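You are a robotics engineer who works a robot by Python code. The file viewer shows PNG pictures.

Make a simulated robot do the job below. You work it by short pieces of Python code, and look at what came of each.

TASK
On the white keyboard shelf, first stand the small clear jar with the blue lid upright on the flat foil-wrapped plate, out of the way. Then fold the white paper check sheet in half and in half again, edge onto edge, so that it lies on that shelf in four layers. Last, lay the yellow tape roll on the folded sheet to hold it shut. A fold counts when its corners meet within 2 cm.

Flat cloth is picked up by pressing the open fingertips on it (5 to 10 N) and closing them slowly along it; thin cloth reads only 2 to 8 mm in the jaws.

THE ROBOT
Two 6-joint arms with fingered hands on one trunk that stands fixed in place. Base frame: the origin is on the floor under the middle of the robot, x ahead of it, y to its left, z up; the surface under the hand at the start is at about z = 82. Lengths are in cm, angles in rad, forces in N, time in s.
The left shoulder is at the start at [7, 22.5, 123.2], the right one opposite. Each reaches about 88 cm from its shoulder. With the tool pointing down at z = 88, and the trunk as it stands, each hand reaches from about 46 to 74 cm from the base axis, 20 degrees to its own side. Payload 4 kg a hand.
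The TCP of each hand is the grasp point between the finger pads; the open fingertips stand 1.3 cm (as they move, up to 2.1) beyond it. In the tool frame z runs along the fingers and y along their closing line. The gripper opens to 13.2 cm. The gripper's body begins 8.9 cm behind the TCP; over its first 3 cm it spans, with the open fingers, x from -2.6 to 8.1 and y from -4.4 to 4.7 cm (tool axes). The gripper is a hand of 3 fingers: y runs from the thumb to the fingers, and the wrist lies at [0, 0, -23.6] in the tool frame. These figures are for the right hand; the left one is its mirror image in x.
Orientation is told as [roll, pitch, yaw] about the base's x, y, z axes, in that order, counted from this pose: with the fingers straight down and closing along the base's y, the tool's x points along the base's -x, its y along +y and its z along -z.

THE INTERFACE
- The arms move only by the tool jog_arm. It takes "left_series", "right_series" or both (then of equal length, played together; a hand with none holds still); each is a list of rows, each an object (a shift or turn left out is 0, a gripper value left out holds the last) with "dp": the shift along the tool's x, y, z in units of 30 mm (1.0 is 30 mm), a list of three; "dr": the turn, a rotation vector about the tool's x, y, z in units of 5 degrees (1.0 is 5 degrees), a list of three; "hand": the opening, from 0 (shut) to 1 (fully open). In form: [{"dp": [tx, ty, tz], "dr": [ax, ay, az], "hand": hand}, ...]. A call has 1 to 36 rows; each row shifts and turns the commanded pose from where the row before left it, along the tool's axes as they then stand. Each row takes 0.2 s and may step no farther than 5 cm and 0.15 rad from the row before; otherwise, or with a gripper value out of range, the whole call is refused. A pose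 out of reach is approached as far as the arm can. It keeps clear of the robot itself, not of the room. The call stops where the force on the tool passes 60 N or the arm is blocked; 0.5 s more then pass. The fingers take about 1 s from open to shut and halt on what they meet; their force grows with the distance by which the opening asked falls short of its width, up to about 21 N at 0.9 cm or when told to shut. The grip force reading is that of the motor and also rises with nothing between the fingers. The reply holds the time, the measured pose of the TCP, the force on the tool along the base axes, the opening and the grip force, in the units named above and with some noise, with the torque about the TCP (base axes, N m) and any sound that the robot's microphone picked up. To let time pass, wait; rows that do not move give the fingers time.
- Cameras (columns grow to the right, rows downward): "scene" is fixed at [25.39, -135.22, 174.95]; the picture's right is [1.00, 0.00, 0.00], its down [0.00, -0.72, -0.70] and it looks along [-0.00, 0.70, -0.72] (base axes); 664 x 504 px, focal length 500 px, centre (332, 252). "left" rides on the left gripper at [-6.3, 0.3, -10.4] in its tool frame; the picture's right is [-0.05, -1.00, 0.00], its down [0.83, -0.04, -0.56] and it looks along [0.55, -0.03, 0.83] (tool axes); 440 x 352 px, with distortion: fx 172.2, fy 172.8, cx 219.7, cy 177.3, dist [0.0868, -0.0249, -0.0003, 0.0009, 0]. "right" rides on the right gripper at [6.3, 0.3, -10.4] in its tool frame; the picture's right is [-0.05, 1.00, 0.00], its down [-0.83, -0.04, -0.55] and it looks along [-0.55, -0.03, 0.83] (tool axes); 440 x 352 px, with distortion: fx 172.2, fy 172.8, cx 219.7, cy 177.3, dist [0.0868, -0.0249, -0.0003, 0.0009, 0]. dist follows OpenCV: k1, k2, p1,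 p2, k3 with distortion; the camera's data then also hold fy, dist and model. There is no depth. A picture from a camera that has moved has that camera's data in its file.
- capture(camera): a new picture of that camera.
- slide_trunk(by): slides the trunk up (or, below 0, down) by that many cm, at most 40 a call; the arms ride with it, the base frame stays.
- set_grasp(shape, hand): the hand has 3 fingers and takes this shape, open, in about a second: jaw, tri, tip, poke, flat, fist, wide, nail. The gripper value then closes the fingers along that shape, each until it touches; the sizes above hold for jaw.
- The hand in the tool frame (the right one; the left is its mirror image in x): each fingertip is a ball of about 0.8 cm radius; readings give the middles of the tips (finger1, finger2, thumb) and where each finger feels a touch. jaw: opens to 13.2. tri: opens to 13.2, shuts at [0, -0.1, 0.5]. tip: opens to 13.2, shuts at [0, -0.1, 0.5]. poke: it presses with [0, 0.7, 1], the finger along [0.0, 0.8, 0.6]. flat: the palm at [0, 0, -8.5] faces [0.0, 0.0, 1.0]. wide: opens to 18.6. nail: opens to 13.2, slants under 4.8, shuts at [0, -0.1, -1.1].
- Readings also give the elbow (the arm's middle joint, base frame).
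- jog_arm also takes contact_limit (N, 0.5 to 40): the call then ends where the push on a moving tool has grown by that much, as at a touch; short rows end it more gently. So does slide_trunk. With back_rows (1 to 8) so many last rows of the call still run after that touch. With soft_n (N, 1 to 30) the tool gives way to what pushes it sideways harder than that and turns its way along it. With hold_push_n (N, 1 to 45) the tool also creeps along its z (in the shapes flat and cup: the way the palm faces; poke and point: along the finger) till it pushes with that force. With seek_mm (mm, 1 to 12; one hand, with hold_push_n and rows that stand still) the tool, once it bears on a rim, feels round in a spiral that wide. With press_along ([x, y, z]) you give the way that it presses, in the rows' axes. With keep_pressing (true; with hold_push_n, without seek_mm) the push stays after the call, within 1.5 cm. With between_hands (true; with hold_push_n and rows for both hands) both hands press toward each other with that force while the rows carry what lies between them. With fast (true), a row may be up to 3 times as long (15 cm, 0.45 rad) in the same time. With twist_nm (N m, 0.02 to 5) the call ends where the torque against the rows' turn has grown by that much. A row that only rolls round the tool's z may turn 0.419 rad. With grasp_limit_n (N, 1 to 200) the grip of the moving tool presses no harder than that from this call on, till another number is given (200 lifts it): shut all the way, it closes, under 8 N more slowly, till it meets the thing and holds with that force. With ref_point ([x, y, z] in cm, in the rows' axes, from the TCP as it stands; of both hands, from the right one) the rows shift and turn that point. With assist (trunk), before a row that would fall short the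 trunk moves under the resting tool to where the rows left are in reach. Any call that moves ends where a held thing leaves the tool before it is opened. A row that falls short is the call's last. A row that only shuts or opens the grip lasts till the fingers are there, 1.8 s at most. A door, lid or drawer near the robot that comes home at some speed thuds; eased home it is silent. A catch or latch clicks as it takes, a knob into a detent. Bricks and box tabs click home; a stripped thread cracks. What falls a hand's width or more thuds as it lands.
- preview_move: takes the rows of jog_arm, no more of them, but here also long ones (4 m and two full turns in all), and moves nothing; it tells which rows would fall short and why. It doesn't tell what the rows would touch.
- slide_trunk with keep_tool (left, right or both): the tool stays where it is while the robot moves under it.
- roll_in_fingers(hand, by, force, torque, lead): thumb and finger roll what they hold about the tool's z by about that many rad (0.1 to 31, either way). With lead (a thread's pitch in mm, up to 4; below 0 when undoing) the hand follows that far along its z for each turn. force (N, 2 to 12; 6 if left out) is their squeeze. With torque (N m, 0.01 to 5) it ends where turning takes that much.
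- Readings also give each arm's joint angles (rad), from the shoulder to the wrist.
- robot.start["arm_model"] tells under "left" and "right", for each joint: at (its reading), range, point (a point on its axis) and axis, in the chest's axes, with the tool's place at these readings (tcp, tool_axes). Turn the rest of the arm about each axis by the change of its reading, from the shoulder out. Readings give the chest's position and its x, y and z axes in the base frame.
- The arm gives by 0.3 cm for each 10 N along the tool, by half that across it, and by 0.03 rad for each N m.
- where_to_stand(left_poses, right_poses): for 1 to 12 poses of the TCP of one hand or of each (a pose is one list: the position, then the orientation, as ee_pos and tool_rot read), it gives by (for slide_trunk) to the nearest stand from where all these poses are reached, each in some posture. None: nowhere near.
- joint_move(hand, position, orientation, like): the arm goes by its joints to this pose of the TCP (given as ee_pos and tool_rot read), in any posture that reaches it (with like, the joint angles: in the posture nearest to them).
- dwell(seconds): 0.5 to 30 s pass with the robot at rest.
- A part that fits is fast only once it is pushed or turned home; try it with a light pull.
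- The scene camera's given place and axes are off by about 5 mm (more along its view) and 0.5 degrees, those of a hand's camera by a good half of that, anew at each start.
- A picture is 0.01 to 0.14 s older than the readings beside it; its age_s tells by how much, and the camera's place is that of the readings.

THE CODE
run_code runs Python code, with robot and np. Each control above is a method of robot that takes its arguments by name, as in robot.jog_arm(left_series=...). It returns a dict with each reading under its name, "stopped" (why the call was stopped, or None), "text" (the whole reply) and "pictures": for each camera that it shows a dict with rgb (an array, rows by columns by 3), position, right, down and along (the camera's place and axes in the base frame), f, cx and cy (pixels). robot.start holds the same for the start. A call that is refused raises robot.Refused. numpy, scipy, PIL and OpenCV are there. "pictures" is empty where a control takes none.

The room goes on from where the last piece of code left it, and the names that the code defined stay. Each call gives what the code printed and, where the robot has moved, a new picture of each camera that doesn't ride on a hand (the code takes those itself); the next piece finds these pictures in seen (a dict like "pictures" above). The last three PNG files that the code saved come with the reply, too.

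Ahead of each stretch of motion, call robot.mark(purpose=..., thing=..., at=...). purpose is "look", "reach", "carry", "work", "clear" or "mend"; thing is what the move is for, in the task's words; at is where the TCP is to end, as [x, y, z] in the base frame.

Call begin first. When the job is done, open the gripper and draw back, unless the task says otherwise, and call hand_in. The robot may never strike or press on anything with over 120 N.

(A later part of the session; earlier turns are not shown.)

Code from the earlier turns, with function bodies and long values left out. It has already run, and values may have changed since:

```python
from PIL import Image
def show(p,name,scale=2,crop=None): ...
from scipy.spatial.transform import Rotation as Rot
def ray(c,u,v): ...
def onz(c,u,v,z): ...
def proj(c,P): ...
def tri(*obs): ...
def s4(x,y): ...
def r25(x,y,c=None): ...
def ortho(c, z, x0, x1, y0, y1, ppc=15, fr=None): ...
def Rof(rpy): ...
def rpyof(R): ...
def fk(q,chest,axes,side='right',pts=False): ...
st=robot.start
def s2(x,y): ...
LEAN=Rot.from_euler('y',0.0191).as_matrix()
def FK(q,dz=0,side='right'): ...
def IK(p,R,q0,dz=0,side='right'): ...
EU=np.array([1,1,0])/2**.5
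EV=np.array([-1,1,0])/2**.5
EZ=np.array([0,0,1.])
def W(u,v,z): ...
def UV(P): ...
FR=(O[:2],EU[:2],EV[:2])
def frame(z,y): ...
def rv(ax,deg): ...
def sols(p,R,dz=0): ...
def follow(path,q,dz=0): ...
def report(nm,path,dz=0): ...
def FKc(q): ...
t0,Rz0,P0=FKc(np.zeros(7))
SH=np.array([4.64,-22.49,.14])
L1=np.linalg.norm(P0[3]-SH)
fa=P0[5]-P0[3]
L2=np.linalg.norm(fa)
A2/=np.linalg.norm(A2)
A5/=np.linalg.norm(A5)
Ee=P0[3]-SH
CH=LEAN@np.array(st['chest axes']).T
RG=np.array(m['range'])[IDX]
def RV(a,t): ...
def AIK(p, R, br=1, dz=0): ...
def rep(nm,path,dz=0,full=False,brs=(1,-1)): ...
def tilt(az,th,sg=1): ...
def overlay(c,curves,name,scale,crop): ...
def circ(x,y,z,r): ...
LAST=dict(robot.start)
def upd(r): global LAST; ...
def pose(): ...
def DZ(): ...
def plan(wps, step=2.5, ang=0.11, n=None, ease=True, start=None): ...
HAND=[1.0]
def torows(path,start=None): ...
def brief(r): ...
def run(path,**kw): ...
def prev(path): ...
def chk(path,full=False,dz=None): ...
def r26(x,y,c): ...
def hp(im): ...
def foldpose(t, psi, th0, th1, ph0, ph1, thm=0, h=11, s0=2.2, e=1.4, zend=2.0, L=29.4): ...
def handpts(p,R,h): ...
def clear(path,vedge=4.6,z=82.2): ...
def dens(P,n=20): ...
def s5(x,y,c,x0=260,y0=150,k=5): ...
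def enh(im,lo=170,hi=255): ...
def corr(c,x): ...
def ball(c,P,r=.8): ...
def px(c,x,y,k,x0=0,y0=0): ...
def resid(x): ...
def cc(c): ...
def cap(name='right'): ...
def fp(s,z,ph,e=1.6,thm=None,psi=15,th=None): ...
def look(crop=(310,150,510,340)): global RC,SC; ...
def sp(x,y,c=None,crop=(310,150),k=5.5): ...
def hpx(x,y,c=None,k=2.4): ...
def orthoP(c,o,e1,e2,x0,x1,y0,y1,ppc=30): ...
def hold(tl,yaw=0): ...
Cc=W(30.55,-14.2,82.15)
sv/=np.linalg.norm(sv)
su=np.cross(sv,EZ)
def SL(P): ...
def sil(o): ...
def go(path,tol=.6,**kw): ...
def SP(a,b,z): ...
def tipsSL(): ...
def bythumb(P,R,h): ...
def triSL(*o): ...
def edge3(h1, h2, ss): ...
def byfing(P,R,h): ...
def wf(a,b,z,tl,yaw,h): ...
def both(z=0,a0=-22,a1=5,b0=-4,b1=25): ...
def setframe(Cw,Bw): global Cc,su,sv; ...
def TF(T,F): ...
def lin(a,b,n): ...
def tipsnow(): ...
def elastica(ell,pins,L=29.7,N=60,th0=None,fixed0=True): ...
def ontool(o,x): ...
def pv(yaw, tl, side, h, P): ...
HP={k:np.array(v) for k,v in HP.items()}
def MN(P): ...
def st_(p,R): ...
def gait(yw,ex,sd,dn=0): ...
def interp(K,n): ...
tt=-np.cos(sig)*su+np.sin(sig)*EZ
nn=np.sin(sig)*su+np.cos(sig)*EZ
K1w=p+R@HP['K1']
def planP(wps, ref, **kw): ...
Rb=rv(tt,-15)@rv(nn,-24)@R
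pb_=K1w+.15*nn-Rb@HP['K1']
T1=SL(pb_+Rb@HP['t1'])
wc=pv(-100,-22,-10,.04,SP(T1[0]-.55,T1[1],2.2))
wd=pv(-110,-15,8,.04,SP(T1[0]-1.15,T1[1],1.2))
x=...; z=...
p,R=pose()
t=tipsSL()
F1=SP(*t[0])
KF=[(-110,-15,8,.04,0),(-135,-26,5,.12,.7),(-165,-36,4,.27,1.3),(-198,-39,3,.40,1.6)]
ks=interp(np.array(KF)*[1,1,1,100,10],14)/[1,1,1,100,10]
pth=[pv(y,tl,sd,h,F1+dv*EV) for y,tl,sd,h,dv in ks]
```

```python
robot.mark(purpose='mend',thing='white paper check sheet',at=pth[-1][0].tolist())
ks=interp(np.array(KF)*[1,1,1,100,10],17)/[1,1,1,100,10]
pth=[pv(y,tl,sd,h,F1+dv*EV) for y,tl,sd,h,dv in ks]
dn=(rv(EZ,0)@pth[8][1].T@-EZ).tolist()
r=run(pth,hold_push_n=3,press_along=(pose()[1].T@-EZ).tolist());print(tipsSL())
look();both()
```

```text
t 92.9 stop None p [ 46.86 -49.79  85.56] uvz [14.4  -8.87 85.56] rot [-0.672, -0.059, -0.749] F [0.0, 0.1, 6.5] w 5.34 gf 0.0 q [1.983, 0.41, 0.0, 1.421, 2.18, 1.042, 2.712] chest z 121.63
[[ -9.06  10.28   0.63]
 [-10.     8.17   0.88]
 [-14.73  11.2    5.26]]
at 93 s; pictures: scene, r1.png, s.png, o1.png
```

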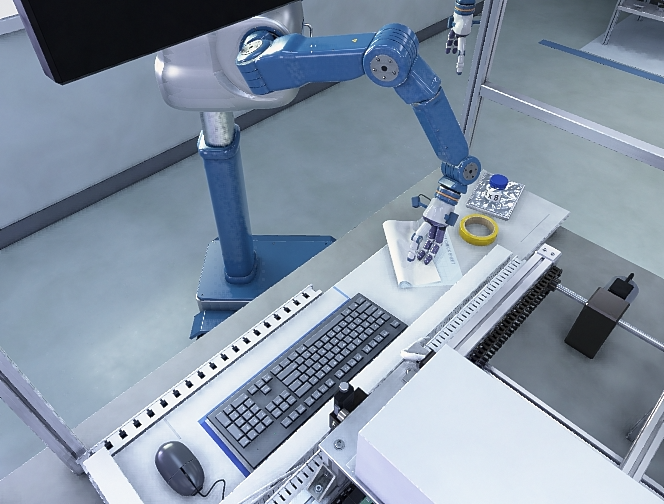

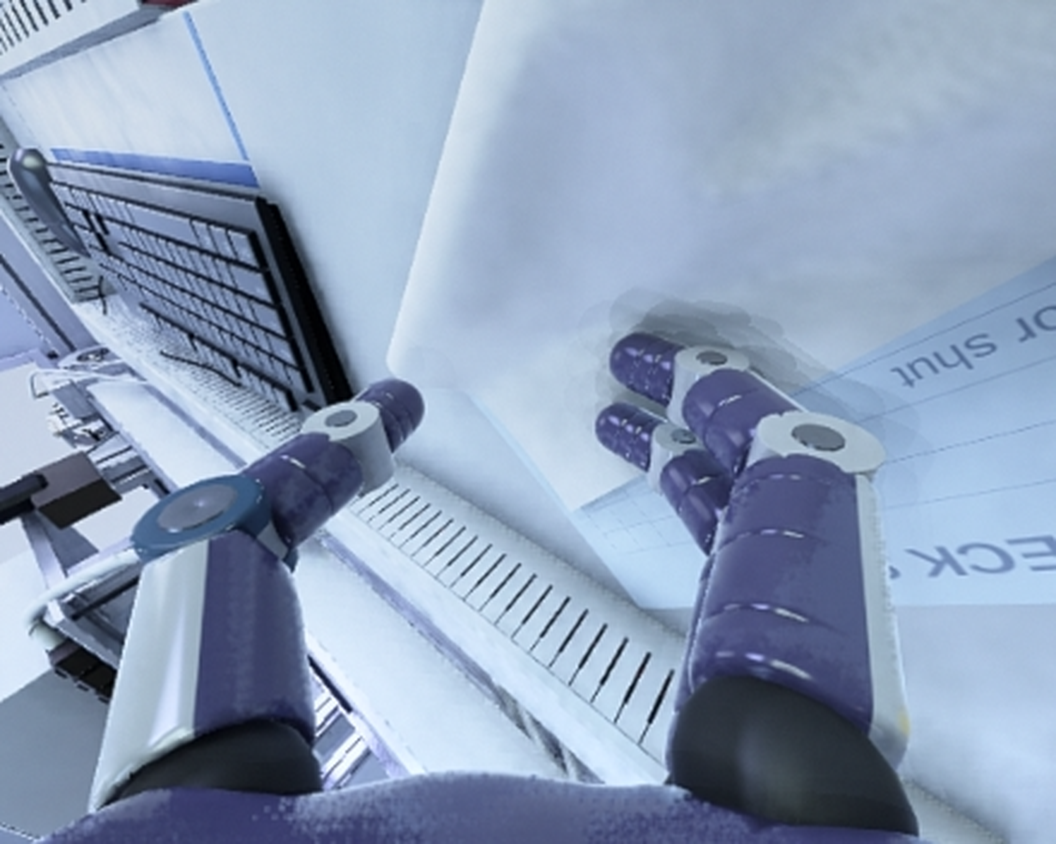

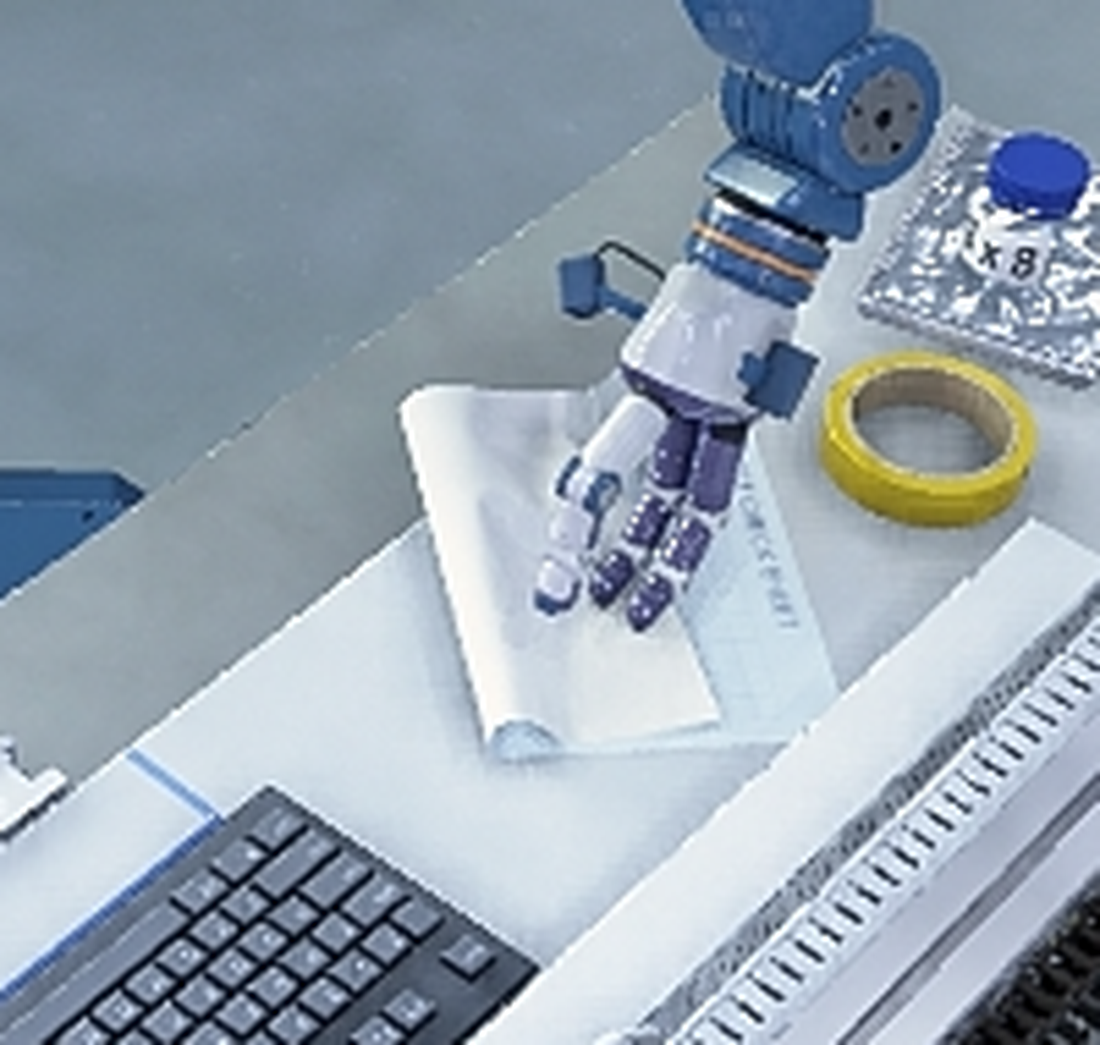

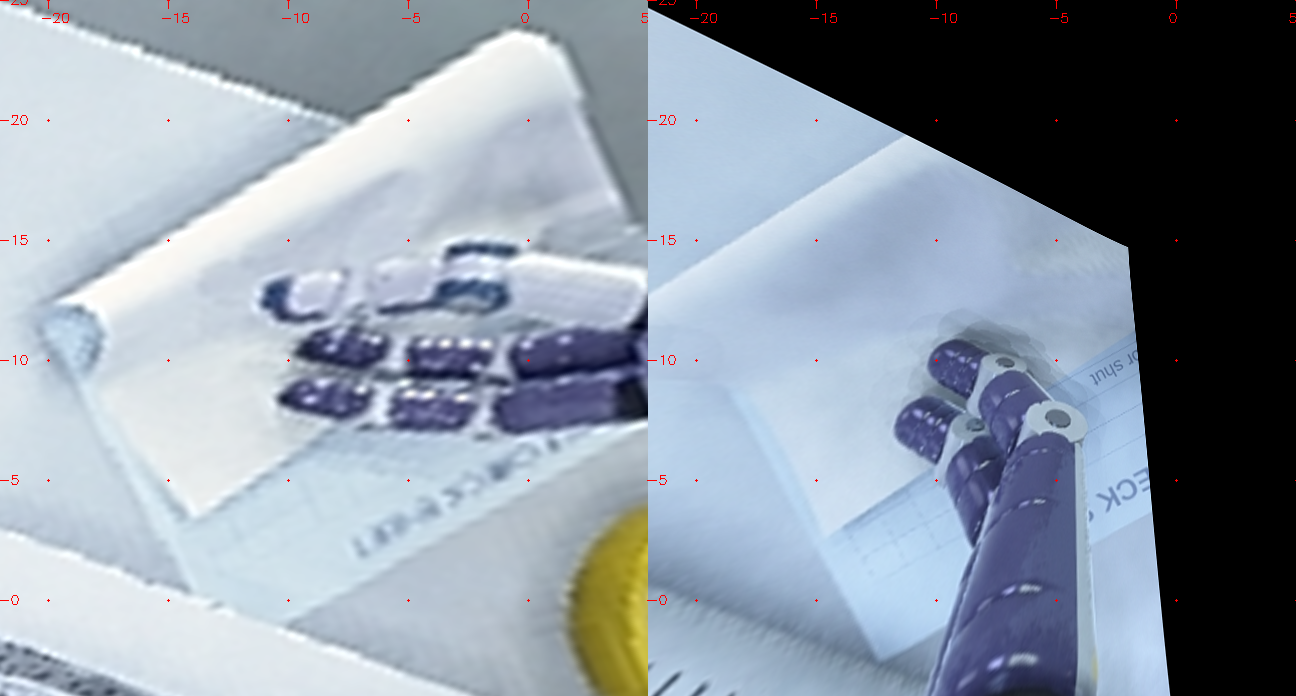

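```python
Cw=onz(*hpx(641,608),82.15);Ew=onz(*hpx(1050,603),82.15);print(UV(Cw),UV(Ew),UV(onz(*sp(836,695),82.15)),UV(onz(*sp(752,440),82.15)))
d=(Ew-Cw)/np.linalg.norm(Ew-Cw);setframe(Cw,Cw+21*d)
print(tipsSL())
for q in ((572,511),(800,385),(1055,258)): print('edge',SL(onz(*hpx(*q),82.2)))
print('D',SL(onz(*sp(720,722),82.2)))
for o in (hpx(483,0),hpx(390,355),sp(402,410),sp(487,745)): print('loop',sil(o))
p,R=pose();F1=p+R@np.array(LAST['right_fingertips'][0]);print(UV(F1),'rel yaw',np.degrees(np.arctan2(-R[:,1]@sv,-R[:,1]@su)))
for yw in (-165,-180,-195):
    print(yw,[(tl,AIK(*pv(yw,tl,3,.4,F1+da*su)[:2],1,DZ())[0][[2,3,5]],round(AIK(*pv(yw,tl,3,.4,F1+da*su)[:2],1,DZ())[1],2)) for tl,da in ((-38,0),(-25,0),(-10,3),(0,7),(-20,7))])
Image.fromarray(ortho(SC,82.15,0,42,-24,12,24,FR)).save('o1.png')
```

```text
[ 18.23 -20.95  82.15] [ 26.65 -11.28  82.15] [ 19.46 -18.8   82.15] [30.54 -6.21 82.15]
len 21.0 angle -41.1 [ 18.23 -20.95  82.15] [32.02 -5.11 82.15]
[[ -9.63   9.04   0.63]
 [ -8.24   7.19   0.88]
 [-13.19   4.53   5.26]]
edge [-5.67  0.68  0.05]
edge [-6.7  11.84  0.05]
edge [-6.9  15.92  0.05]
D [-6.06  1.17  0.05]
loop [(-17.9, 12.0, 1.0), (-17.1, 12.5, 2.0), (-16.3, 13.0, 3.0), (-15.5, 13.5, 4.0), (-14.7, 13.9, 5.0)]
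loop [(-17.0, -1.7, 1.0), (-16.3, 0.2, 2.0), (-15.6, 2.1, 3.0), (-14.9, 3.9, 4.0), (-14.2, 5.8, 5.0)]
loop [(-17.5, 21.5, 1.0), (-17.7, 20.4, 2.0), (-18.0, 19.4, 3.0), (-18.2, 18.3, 4.0), (-18.4, 17.2, 5.0)]
loop [(-16.9, -0.2, 1.0), (-17.1, -1.1, 2.0), (-17.3, -1.9, 3.0), (-17.6, -2.7, 4.0), (-17.8, -3.6, 5.0)]
[16.9  -7.8  82.78] rel yaw -139.5440740303134
-165 [(-38, array([1.15, 2.53, 2.79]), np.float64(0.21)), (-25, array([1.4 , 2.4 , 2.87]), np.float64(0.13)), (-10, array([1.51, 2.32, 2.88]), np.float64(0.13)), (0, array([1.48, 2.42, 2.77]), np.float64(0.23)), (-20, array([1.14, 2.62, 2.71]), np.float64(0.24))]
-180 [(-38, array([1.02, 2.68, 2.88]), np.float64(0.12)), (-25, array([1.34, 2.53, 2.99]), np.float64(0.01)), (-10, array([1.5 , 2.39, 3.08]), np.float64(-0.08)), (0, array([1.51, 2.39, 3.07]), np.float64(-0.07)), (-20, array([1.09, 2.72, 2.88]), np.float64(0.12))]
-195 [(-38, array([0.93, 2.82, 3.  ]), np.float64(-0.0)), (-25, array([1.3 , 2.64, 3.14]), np.float64(-0.14)), (-10, array([ 1.49,  2.45, -3.  ]), np.float64(0.01)), (0, array([ 1.53,  2.4 , -2.92]), np.float64(0.08)), (-20, array([1.05, 2.82, 3.06]), np.float64(-0.05))]
at 93 s; pictures: o1.png
```

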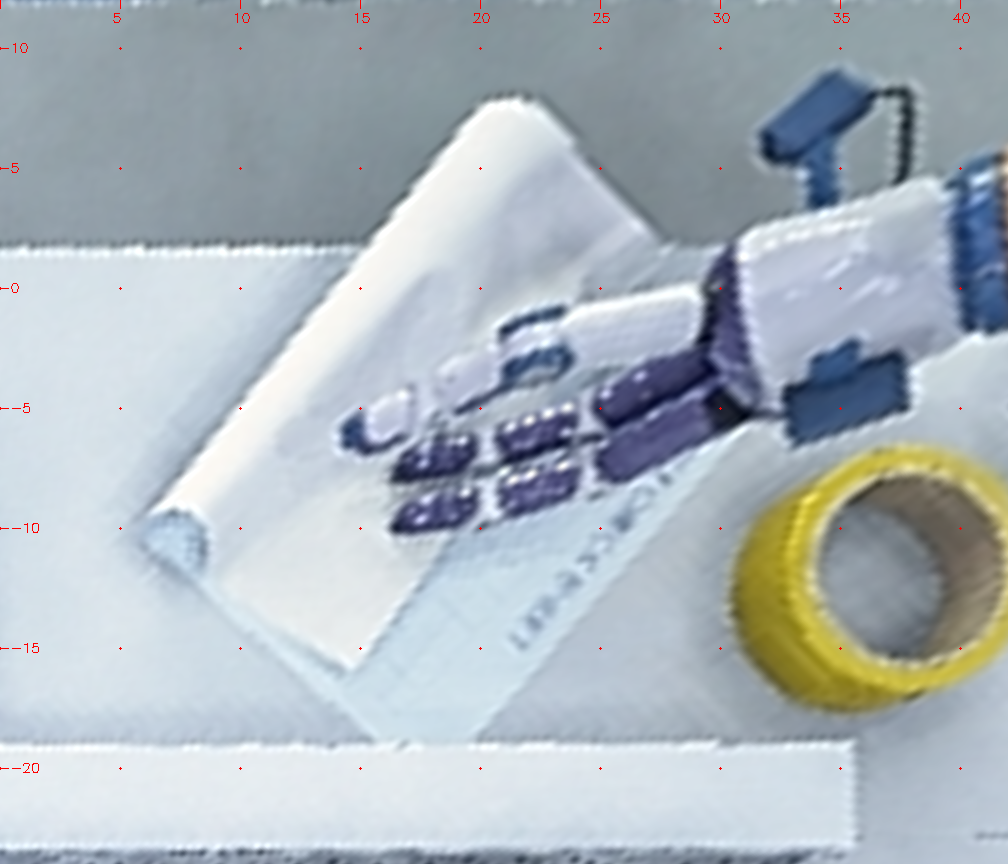

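```python
p,R=pose();h=HAND[0];ref=np.array(LAST['right_fingertips'][0]);F1=p+R@ref
def spin(angs,R,F,ref,h,shift=np.zeros(3)):
    return [(F+shift*(i+1)/len(angs)-rv(EZ,a)@R@ref,rv(EZ,a)@R,h) for i,a in enumerate(angs)]
pth=spin(np.linspace(0,-47,9)[1:],R,F1+[0,0,.1],ref,h);chk(pth)
robot.mark(purpose='mend',thing='white paper check sheet',at=pth[-1][0].tolist())
r=go(pth,hold_push_n=2.5,press_along=(R.T@-EZ).tolist());print(tipsSL())
look()
Image.fromarray(ortho(SC,82.15,0,42,-24,12,24,FR)).save('o1.png')
```

```text
rows 8 margin 0.08@7 top elbow uvz [ 18.25   7.58 129.45] end q [1.81 0.5  1.   2.71 1.4  2.92]
t 95.1 stop None p [ 45.29 -48.42  85.51] uvz [14.26 -6.8  85.51] rot [-0.675, -0.057, -1.576] F [0.7, 0.0, 0.1] w 5.2 gf 0.0 q [1.805, 0.497, 0.0, 0.988, 2.716, 1.41, 2.92] chest z 121.56
[[ -9.83   8.94   0.81]
 [-10.11   6.58   0.82]
 [-15.4    8.41   5.22]]
at 95 s; pictures: scene, r1.png, s.png, o1.png
```

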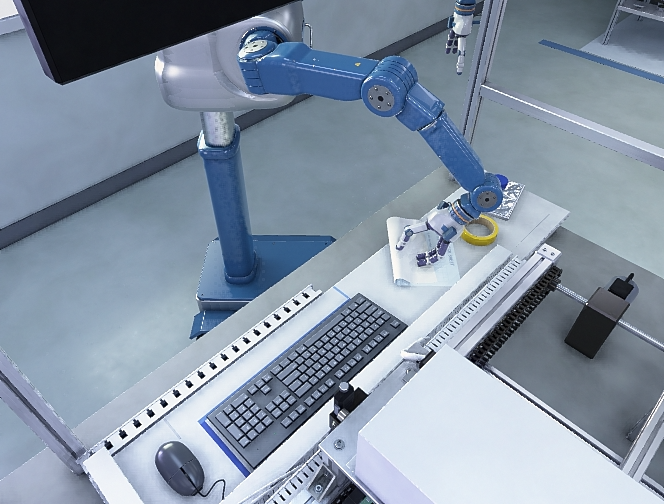

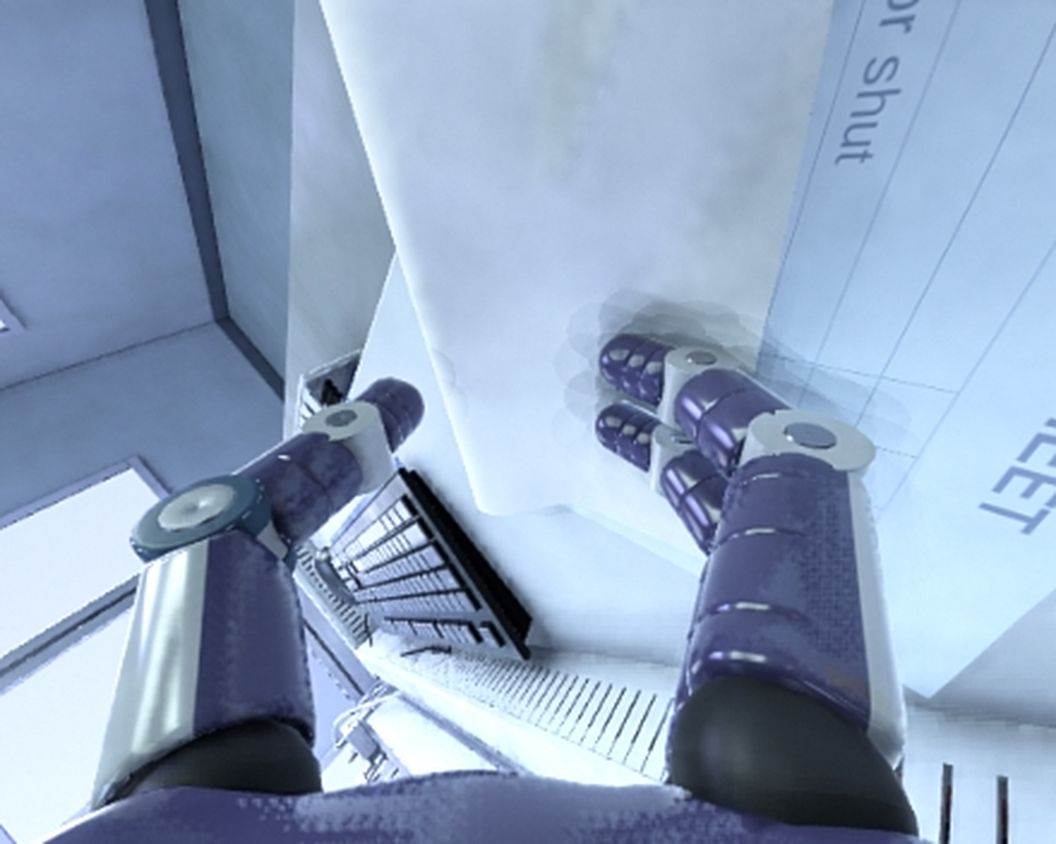

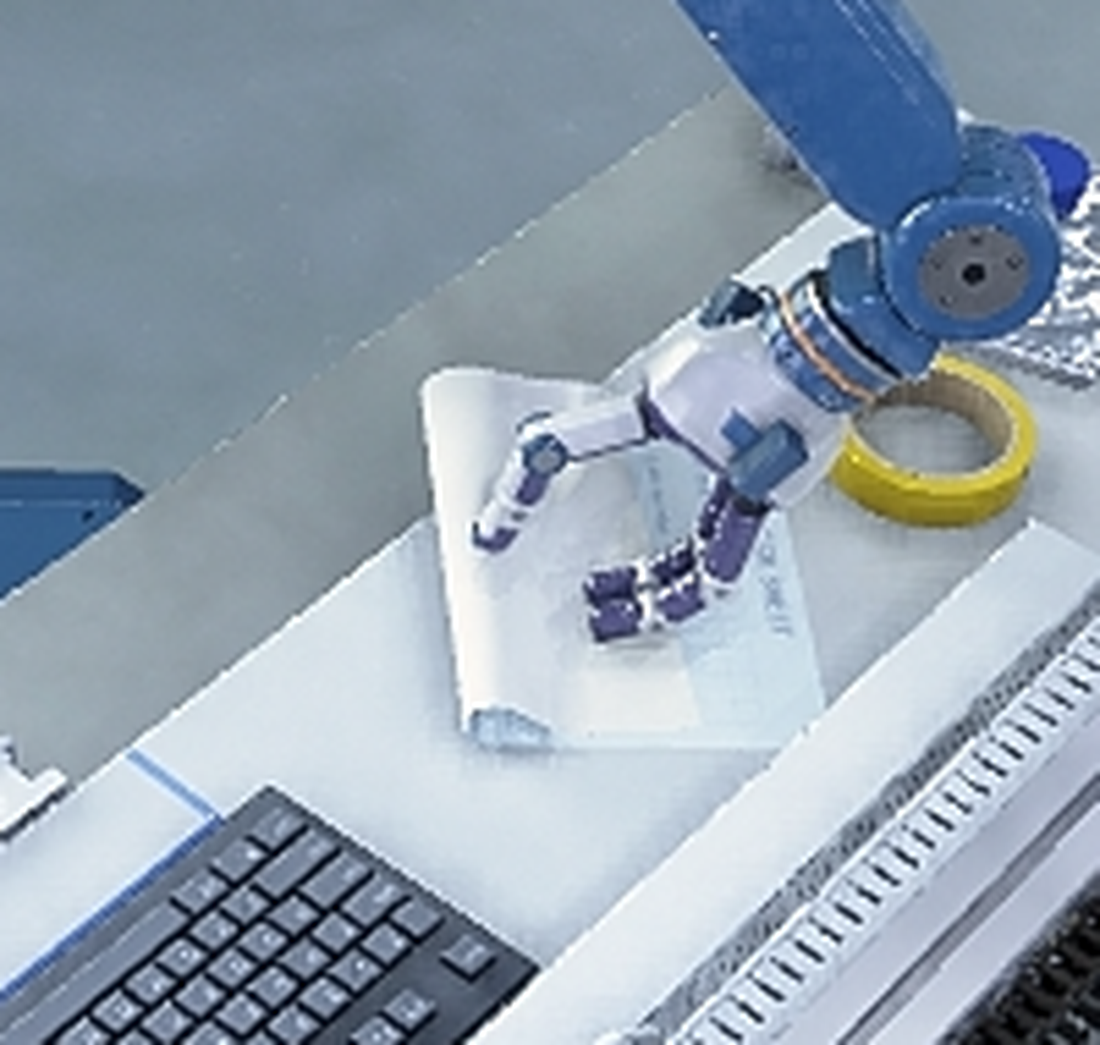

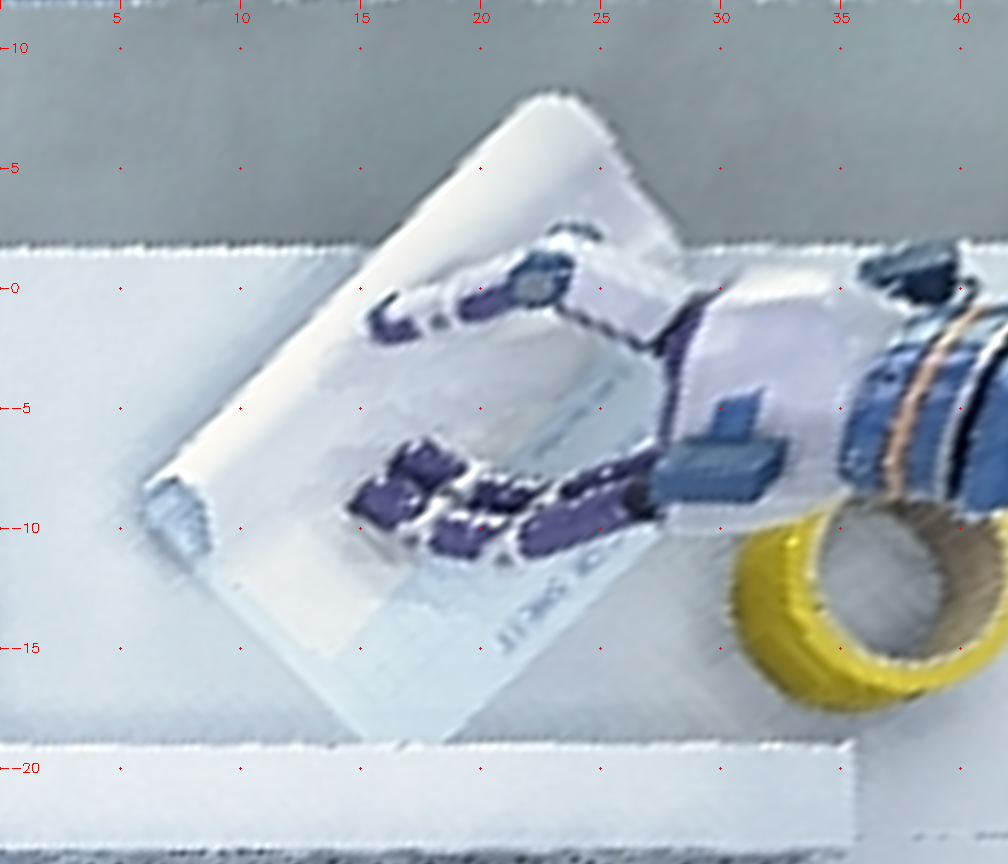

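```python
p,R=pose();tp=np.array(LAST['right_fingertips']);ref=tp[:2].mean(0);Fm=p+R@ref;print(UV(Fm))
n=11;pth=[]
for i in range(1,n+1):
    f=i/n;a=44*min(1,f*1.15);sh=1.0*f*EU-2.6*max(0,(f-.45)/.55)*EV+.4*np.sin(np.pi*min(1,f/.5))*EV
    pth.append((Fm+sh-rv(EZ,a)@R@ref,rv(EZ,a)@R,h))
chk(pth)
robot.mark(purpose='mend',thing='white paper check sheet',at=pth[-1][0].tolist())
r=go(pth,hold_push_n=4,press_along=(R.T@-EZ).tolist())
look()
Image.fromarray(np.hstack([ortho(c,82.15,4,33,-24,6,22,FR) for c in (SC,RC)])).save('o1.png')
```

```text
[15.81 -8.55 82.97]
rows 11 margin 0.11@0 top elbow uvz [ 18.41   7.42 128.5 ] end q [1.92 0.41 1.28 2.26 1.1  2.64]
t 97.9 stop None p [ 48.44 -51.15  85.29] uvz [ 14.56 -10.95  85.29] rot [-0.673, -0.061, -0.803] F [-0.4, -0.3, 5.2] w 5.15 gf 0.1 q [1.92, 0.41, 0.0, 1.279, 2.258, 1.091, 2.646] chest z 121.59
at 98 s; pictures: scene, r1.png, s.png, o1.png
```

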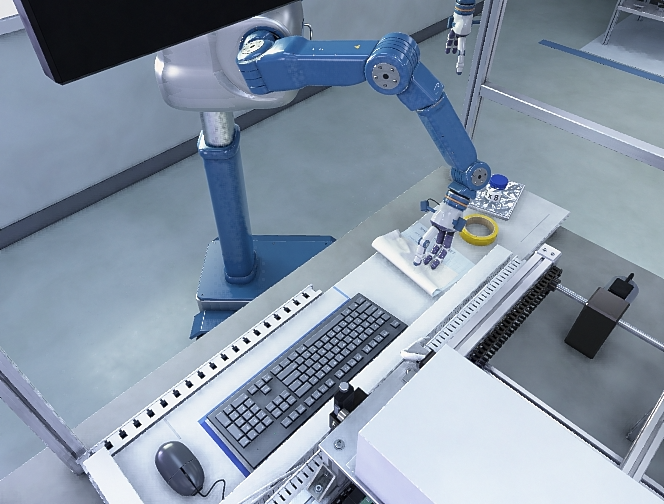

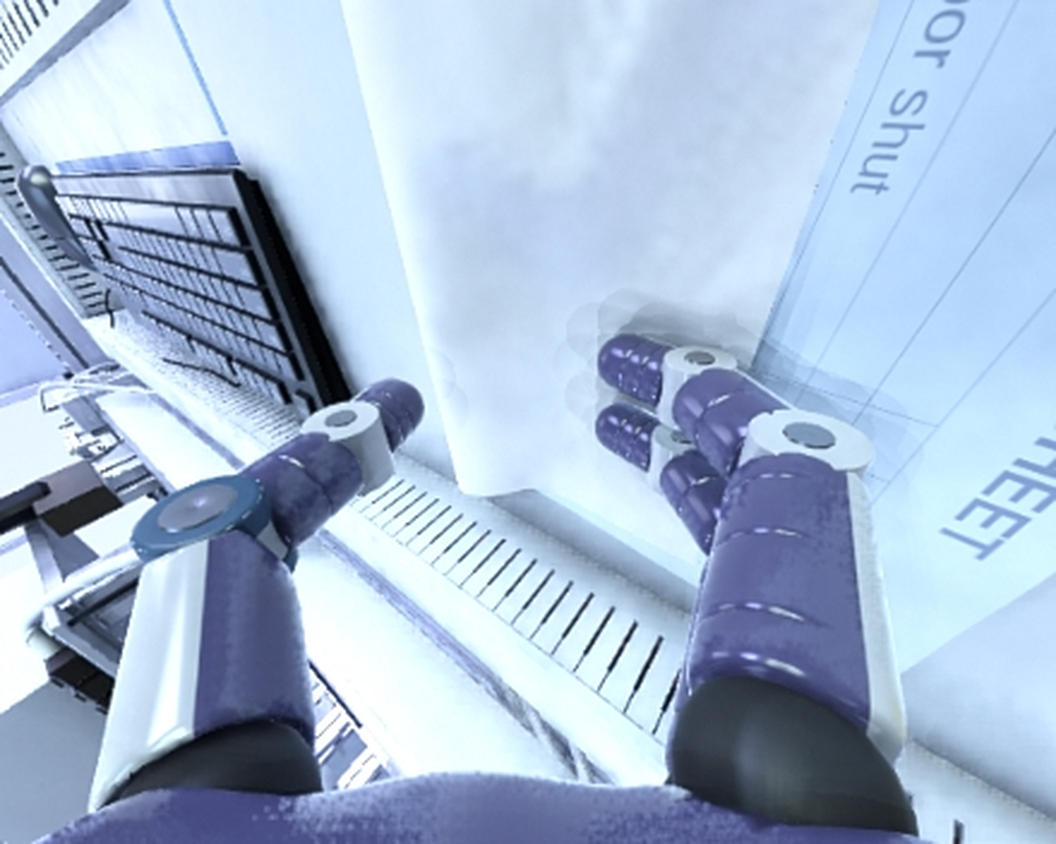

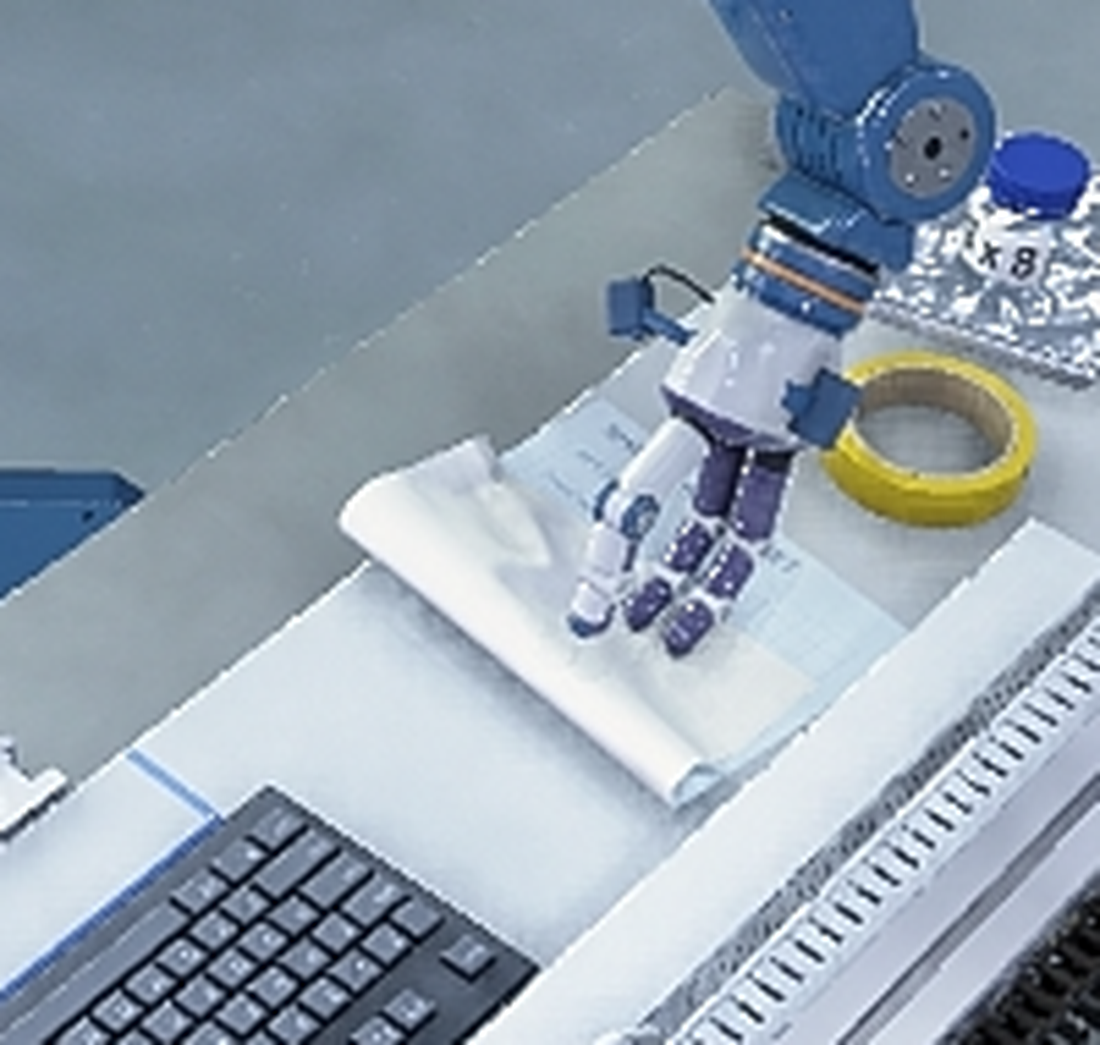

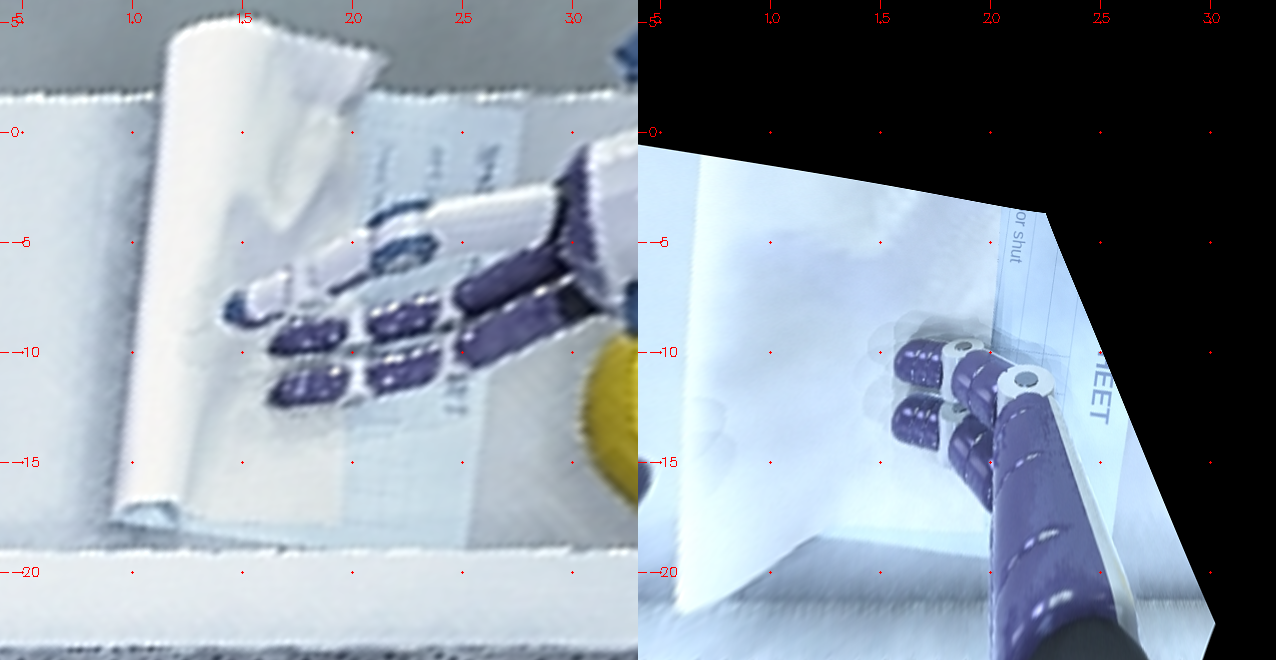

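```python
Bw=onz(*sp(597,397),82.15);Ew=onz(*sp(908,627),82.15);print(UV(Bw),UV(Ew),UV(onz(*hpx(1055,570),82.15)),UV(onz(*hpx(903,670),82.15)))
d=(Bw-Ew)/np.linalg.norm(Bw-Ew);setframe(Bw-20.9*d+.15*EU,Bw+.15*EU)
print([SL(onz(*hpx(*q),82.15)) for q in ((1055,570),(903,670),(535,490),(700,565))])
print(tipsSL())
for q in ((880,0),(765,340)): print('edge',SL(onz(*hpx(*q),82.2)))
print('D',SL(onz(*sp(812,688),82.2)))
for o in (hpx(342,0),hpx(425,340),hpx(462,490),sp(340,520),sp(520,668),sp(672,803)): print('loop',sil(o))
Image.fromarray(orthoP(SC,Cc,su,EZ,-22,3,-2,9,42)).save('o1.png')
```

```text
[27.65  1.14 82.15] [ 25.29 -18.74  82.15] [ 26.26 -12.85  82.15] [ 25.51 -18.16  82.15]
len 20.9 angle -6.8 [ 25.34 -19.61  82.15] [27.8   1.14 82.15]
[array([ 0.12,  6.82, -0.  ]), array([ 0.  ,  1.46, -0.  ]), array([-13.31,  -0.33,  -0.  ]), array([-5.62,  1.  , -0.  ])]
[[ -9.44   8.61   0.59]
 [ -9.31   6.24   0.61]
 [-14.85   7.14   5.  ]]
edge [-6.71 15.56  0.05]
edge [-6.36 10.03  0.05]
D [-6.5   1.04  0.05]
loop [(-19.0, 16.2, 1.0), (-17.6, 16.1, 2.0), (-16.1, 15.9, 3.0), (-14.7, 15.8, 4.0), (-13.2, 15.7, 5.0)]
loop [(-18.4, 6.5, 1.0), (-17.0, 7.4, 2.0), (-15.6, 8.3, 3.0), (-14.3, 9.2, 4.0), (-12.9, 10.1, 5.0)]
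loop [(-17.7, -2.5, 1.0), (-16.4, -0.7, 2.0), (-15.1, 1.2, 3.0), (-13.7, 3.0, 4.0), (-12.4, 4.8, 5.0)]
loop [(-16.7, 21.6, 1.0), (-17.4, 20.9, 2.0), (-18.1, 20.2, 3.0), (-18.9, 19.5, 4.0), (-19.6, 18.7, 5.0)]
loop [(-16.6, 9.5, 1.0), (-17.4, 8.9, 2.0), (-18.1, 8.4, 3.0), (-18.8, 7.8, 4.0), (-19.5, 7.2, 5.0)]
loop [(-17.0, -0.2, 1.0), (-17.7, -0.6, 2.0), (-18.4, -1.1, 3.0), (-19.1, -1.6, 4.0), (-19.8, -2.1, 5.0)]
at 98 s; pictures: o1.png
```

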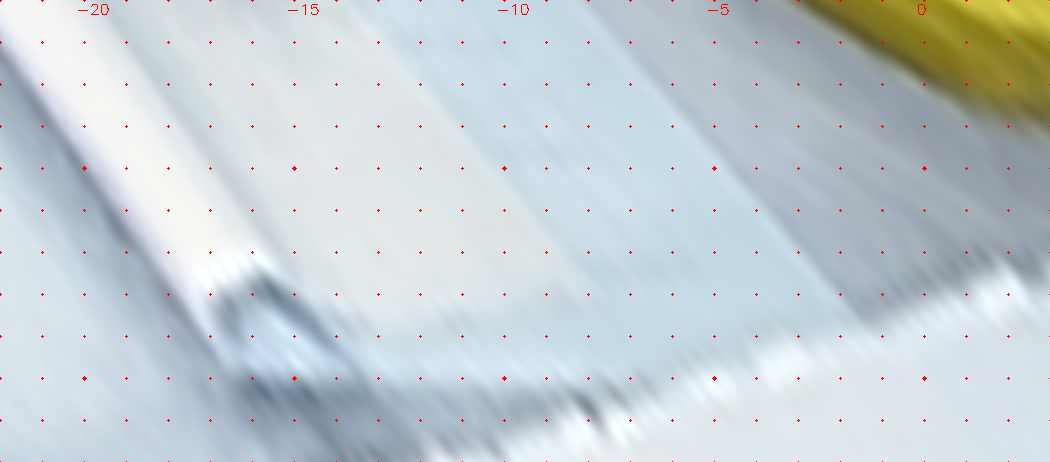

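```python
def FT(T,F,side=0):
    # pose from thumb centre T and the fingers' middle F (sheet frame); the tool's x stays level
    T=SP(*T);F=SP(*F);d=F-T;L=np.linalg.norm(d);h=(L-1.72)/13.2
    y=d/L;R=frame(-EZ-(-EZ@y)*y,y)@Rot.from_rotvec([-.1/L,0,0]).as_matrix()@Rot.from_rotvec([0,np.radians(side),0]).as_matrix()
    return (T-R@np.array([0,-(h*6.6+.92),.42]),R,h)
def FTh(T,tl,h,yaw=0):
    R=hold(-tl,180+yaw);return (SP(*T)-R@np.array([0,-(h*6.6+.92),.42]),R,h)
h=HAND[0];print(h)
p,R=pose();ref=np.array(LAST['right_fingertips'])[:2].mean(0);Fm=p+R@ref
Ra=rv(sv,-18)@R;pa_=Fm+[0,0,.12]-Ra@ref
th=np.array(LAST['right_fingertips'][2]);T=SL(pa_+Ra@th);print(T)
w=[(pa_,Ra,h),FTh((T[0]+.5,T[1],T[2]+.3),4,h),FTh((-13.2,T[1]-.2,4.4),0,h),FTh((-11.5,T[1]-.35,4.4),0,h)]
for x in w: print(SL(x[0]+x[1]@th),SL(x[0]+x[1]@ref),x[1][:,1])
pth=planP(w[:1],ref,step=.6,ang=.06);chk(pth)
robot.mark(purpose='mend',thing='white paper check sheet',at=w[-1][0].tolist())
r=go(pth);print(tipsSL())
pth=planP(w[1:],th,step=.55,ang=.06);chk(pth)
r=go(pth);print(tipsSL())
look();both()
```

```text
0.4
[-15.94   7.14   3.21]
[-15.94   7.14   3.21] [-9.38  7.42  0.72] [ 0.71  0.61 -0.35]
[-15.5    7.15   3.43] [-8.49  7.15  2.91] [ 0.78  0.62 -0.07]
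[-13.25   6.95   4.32] [-6.22  6.95  4.29] [0.79 0.62 0.  ]
[-11.55   6.8    4.32] [-4.52  6.8   4.29] [0.79 0.62 0.  ]
Traceback (most recent call last):
  File "code73", line 15, in <module>
    pth=planP(w[:1],ref,step=.6,ang=.06);chk(pth)
                                         ~~~^^^^^
  File "code10", line 4, in chk
    o=[AIK(p,R,br,DZ() if dz is None else dz) for p,R,h in path]
       ~~~^^^^^^^^^^^^^^^^^^^^^^^^^^^^^^^^^^^
  File "code7", line 23, in AIK
    a,b,g=Rot.from_matrix(M).as_euler('ZYZ')
          ~~~~~~~~~~~~~~~^^^
ValueError: Expected `matrix` to have shape (3, 3) or (N, 3, 3), got ()
at 98 s; pictures: none, as the robot has not moved
```

```python
import inspect
WB=np.stack([np.cross([0,-1,0],A5),[0,-1,0],A5],1)
def AIK(p,R,br=1,dz=0):
    c=LEAN@(np.array(st['chest position'])+[0,0,dz])
    w=CH.T@(np.array(p)-23.63*R[:,2]-c)-SH;d=np.linalg.norm(w)
    off=np.arctan2(fa[0],-fa[2])-np.arctan2(Ee[0],-Ee[2])
    cs=(d*d-L1**2-L2**2)/(2*L1*L2);mg=[]
    if cs>1: mg.append(-(d-L1-L2)/10)
    q4=np.arccos(np.clip(cs,-1,1))+off
    w0=Ee+RV([0,1,0],q4)@fa
    s=w[1]/np.cross(A2,w0)[1]
    if abs(s)>1: mg.append(1-abs(s))
    q2=np.arcsin(np.clip(s,-1,1));w1=RV(A2,q2)@w0
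    q1=np.arctan2(w[0],-w[2])-np.arctan2(w1[0],-w1[2]);q1=(q1+2.2)%(2*np.pi)-2.2
    Rs=RV([0,-1,0],q1)@RV(A2,q2)
    M=WB.T@(Rs@RV([0,1,0],q4)).T@CH.T@R@Rz0.T@WB
    a,b,g=Rot.from_matrix(M).as_euler('ZYZ')
    if br<0: a,b,g=a+np.pi,-b,g+np.pi
    wr=lambda x:(x+np.pi)%(2*np.pi)-np.pi
    q=np.array([q1,q2,q4,wr(a),b,wr(g)])
    mg+=list(q-RG[:,0])+list(RG[:,1]-q)
    return q,min(mg),CH@(SH+Rs@Ee)+c
print(AIK(*pose(),1,DZ())[0],LAST['right_joint angles'])
h=.35
def fref(h): return np.array([0,h*6.6+.8,.52])
def tref(h): return np.array([0,-(h*6.6+.92),.42])
pth=[]
for i in range(1,8):
    f=i/7;Ra=rv(sv,-18*f)@R;hh=.395+(h-.395)*f
    pth.append((Fm+[0,0,.12*f]-Ra@fref(hh),Ra,hh))
chk(pth)
robot.mark(purpose='mend',thing='white paper check sheet',at=FTh((-11.5,6.8,4.4),0,h)[0].tolist())
r=go(pth);T=tipsSL()[2];print(tipsSL())
w=[FTh((T[0]+.6,T[1],T[2]+.4),5,h),FTh((-13.2,T[1]-.2,4.3),0,h),FTh((-11.6,T[1]-.35,4.3),0,h)]
pth=planP(w,tref(h),step=.55,ang=.06);chk(pth)
r=go(pth);print(tipsSL())
look();both()
```

```text
[1.92 0.41 1.28 2.26 1.09 2.65] [1.92, 0.41, 0.0, 1.279, 2.258, 1.091, 2.646]
rows 7 margin 0.32@6 top elbow uvz [ 11.16   6.51 131.74] end q [2.1  0.62 1.5  2.14 0.81 2.68]
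t 99.8 stop None p [ 48.07 -51.43  84.56] uvz [ 14.1  -10.89  84.56] rot [-0.363, -0.088, -0.825] F [-1.5, -0.8, 4.5] w 4.37 gf 0.1 q [2.101, 0.618, 0.0, 1.491, 2.149, 0.82, 2.676] chest z 121.59
[[ -9.78   8.58   0.77]
 [ -9.36   6.23   0.92]
 [-15.42   7.15   3.09]]
rows 14 margin 0.33@0 top elbow uvz [  4.89   6.76 132.92] end q [2.25 0.79 1.49 2.42 0.72 2.38]
t 102.9 stop None p [ 51.41 -49.65  86.65] uvz [ 17.72 -11.99  86.65] rot [0.001, 0.002, -0.912] F [-0.3, 0.1, -0.6] w 4.48 gf 0.1 q [2.241, 0.792, 0.0, 1.485, 2.426, 0.714, 2.384] chest z 121.56
[[ -5.3    7.81   4.03]
 [ -5.35   5.45   3.97]
 [-11.73   6.71   3.99]]
at 103 s; pictures: scene, r1.png, s.png, o1.png
```

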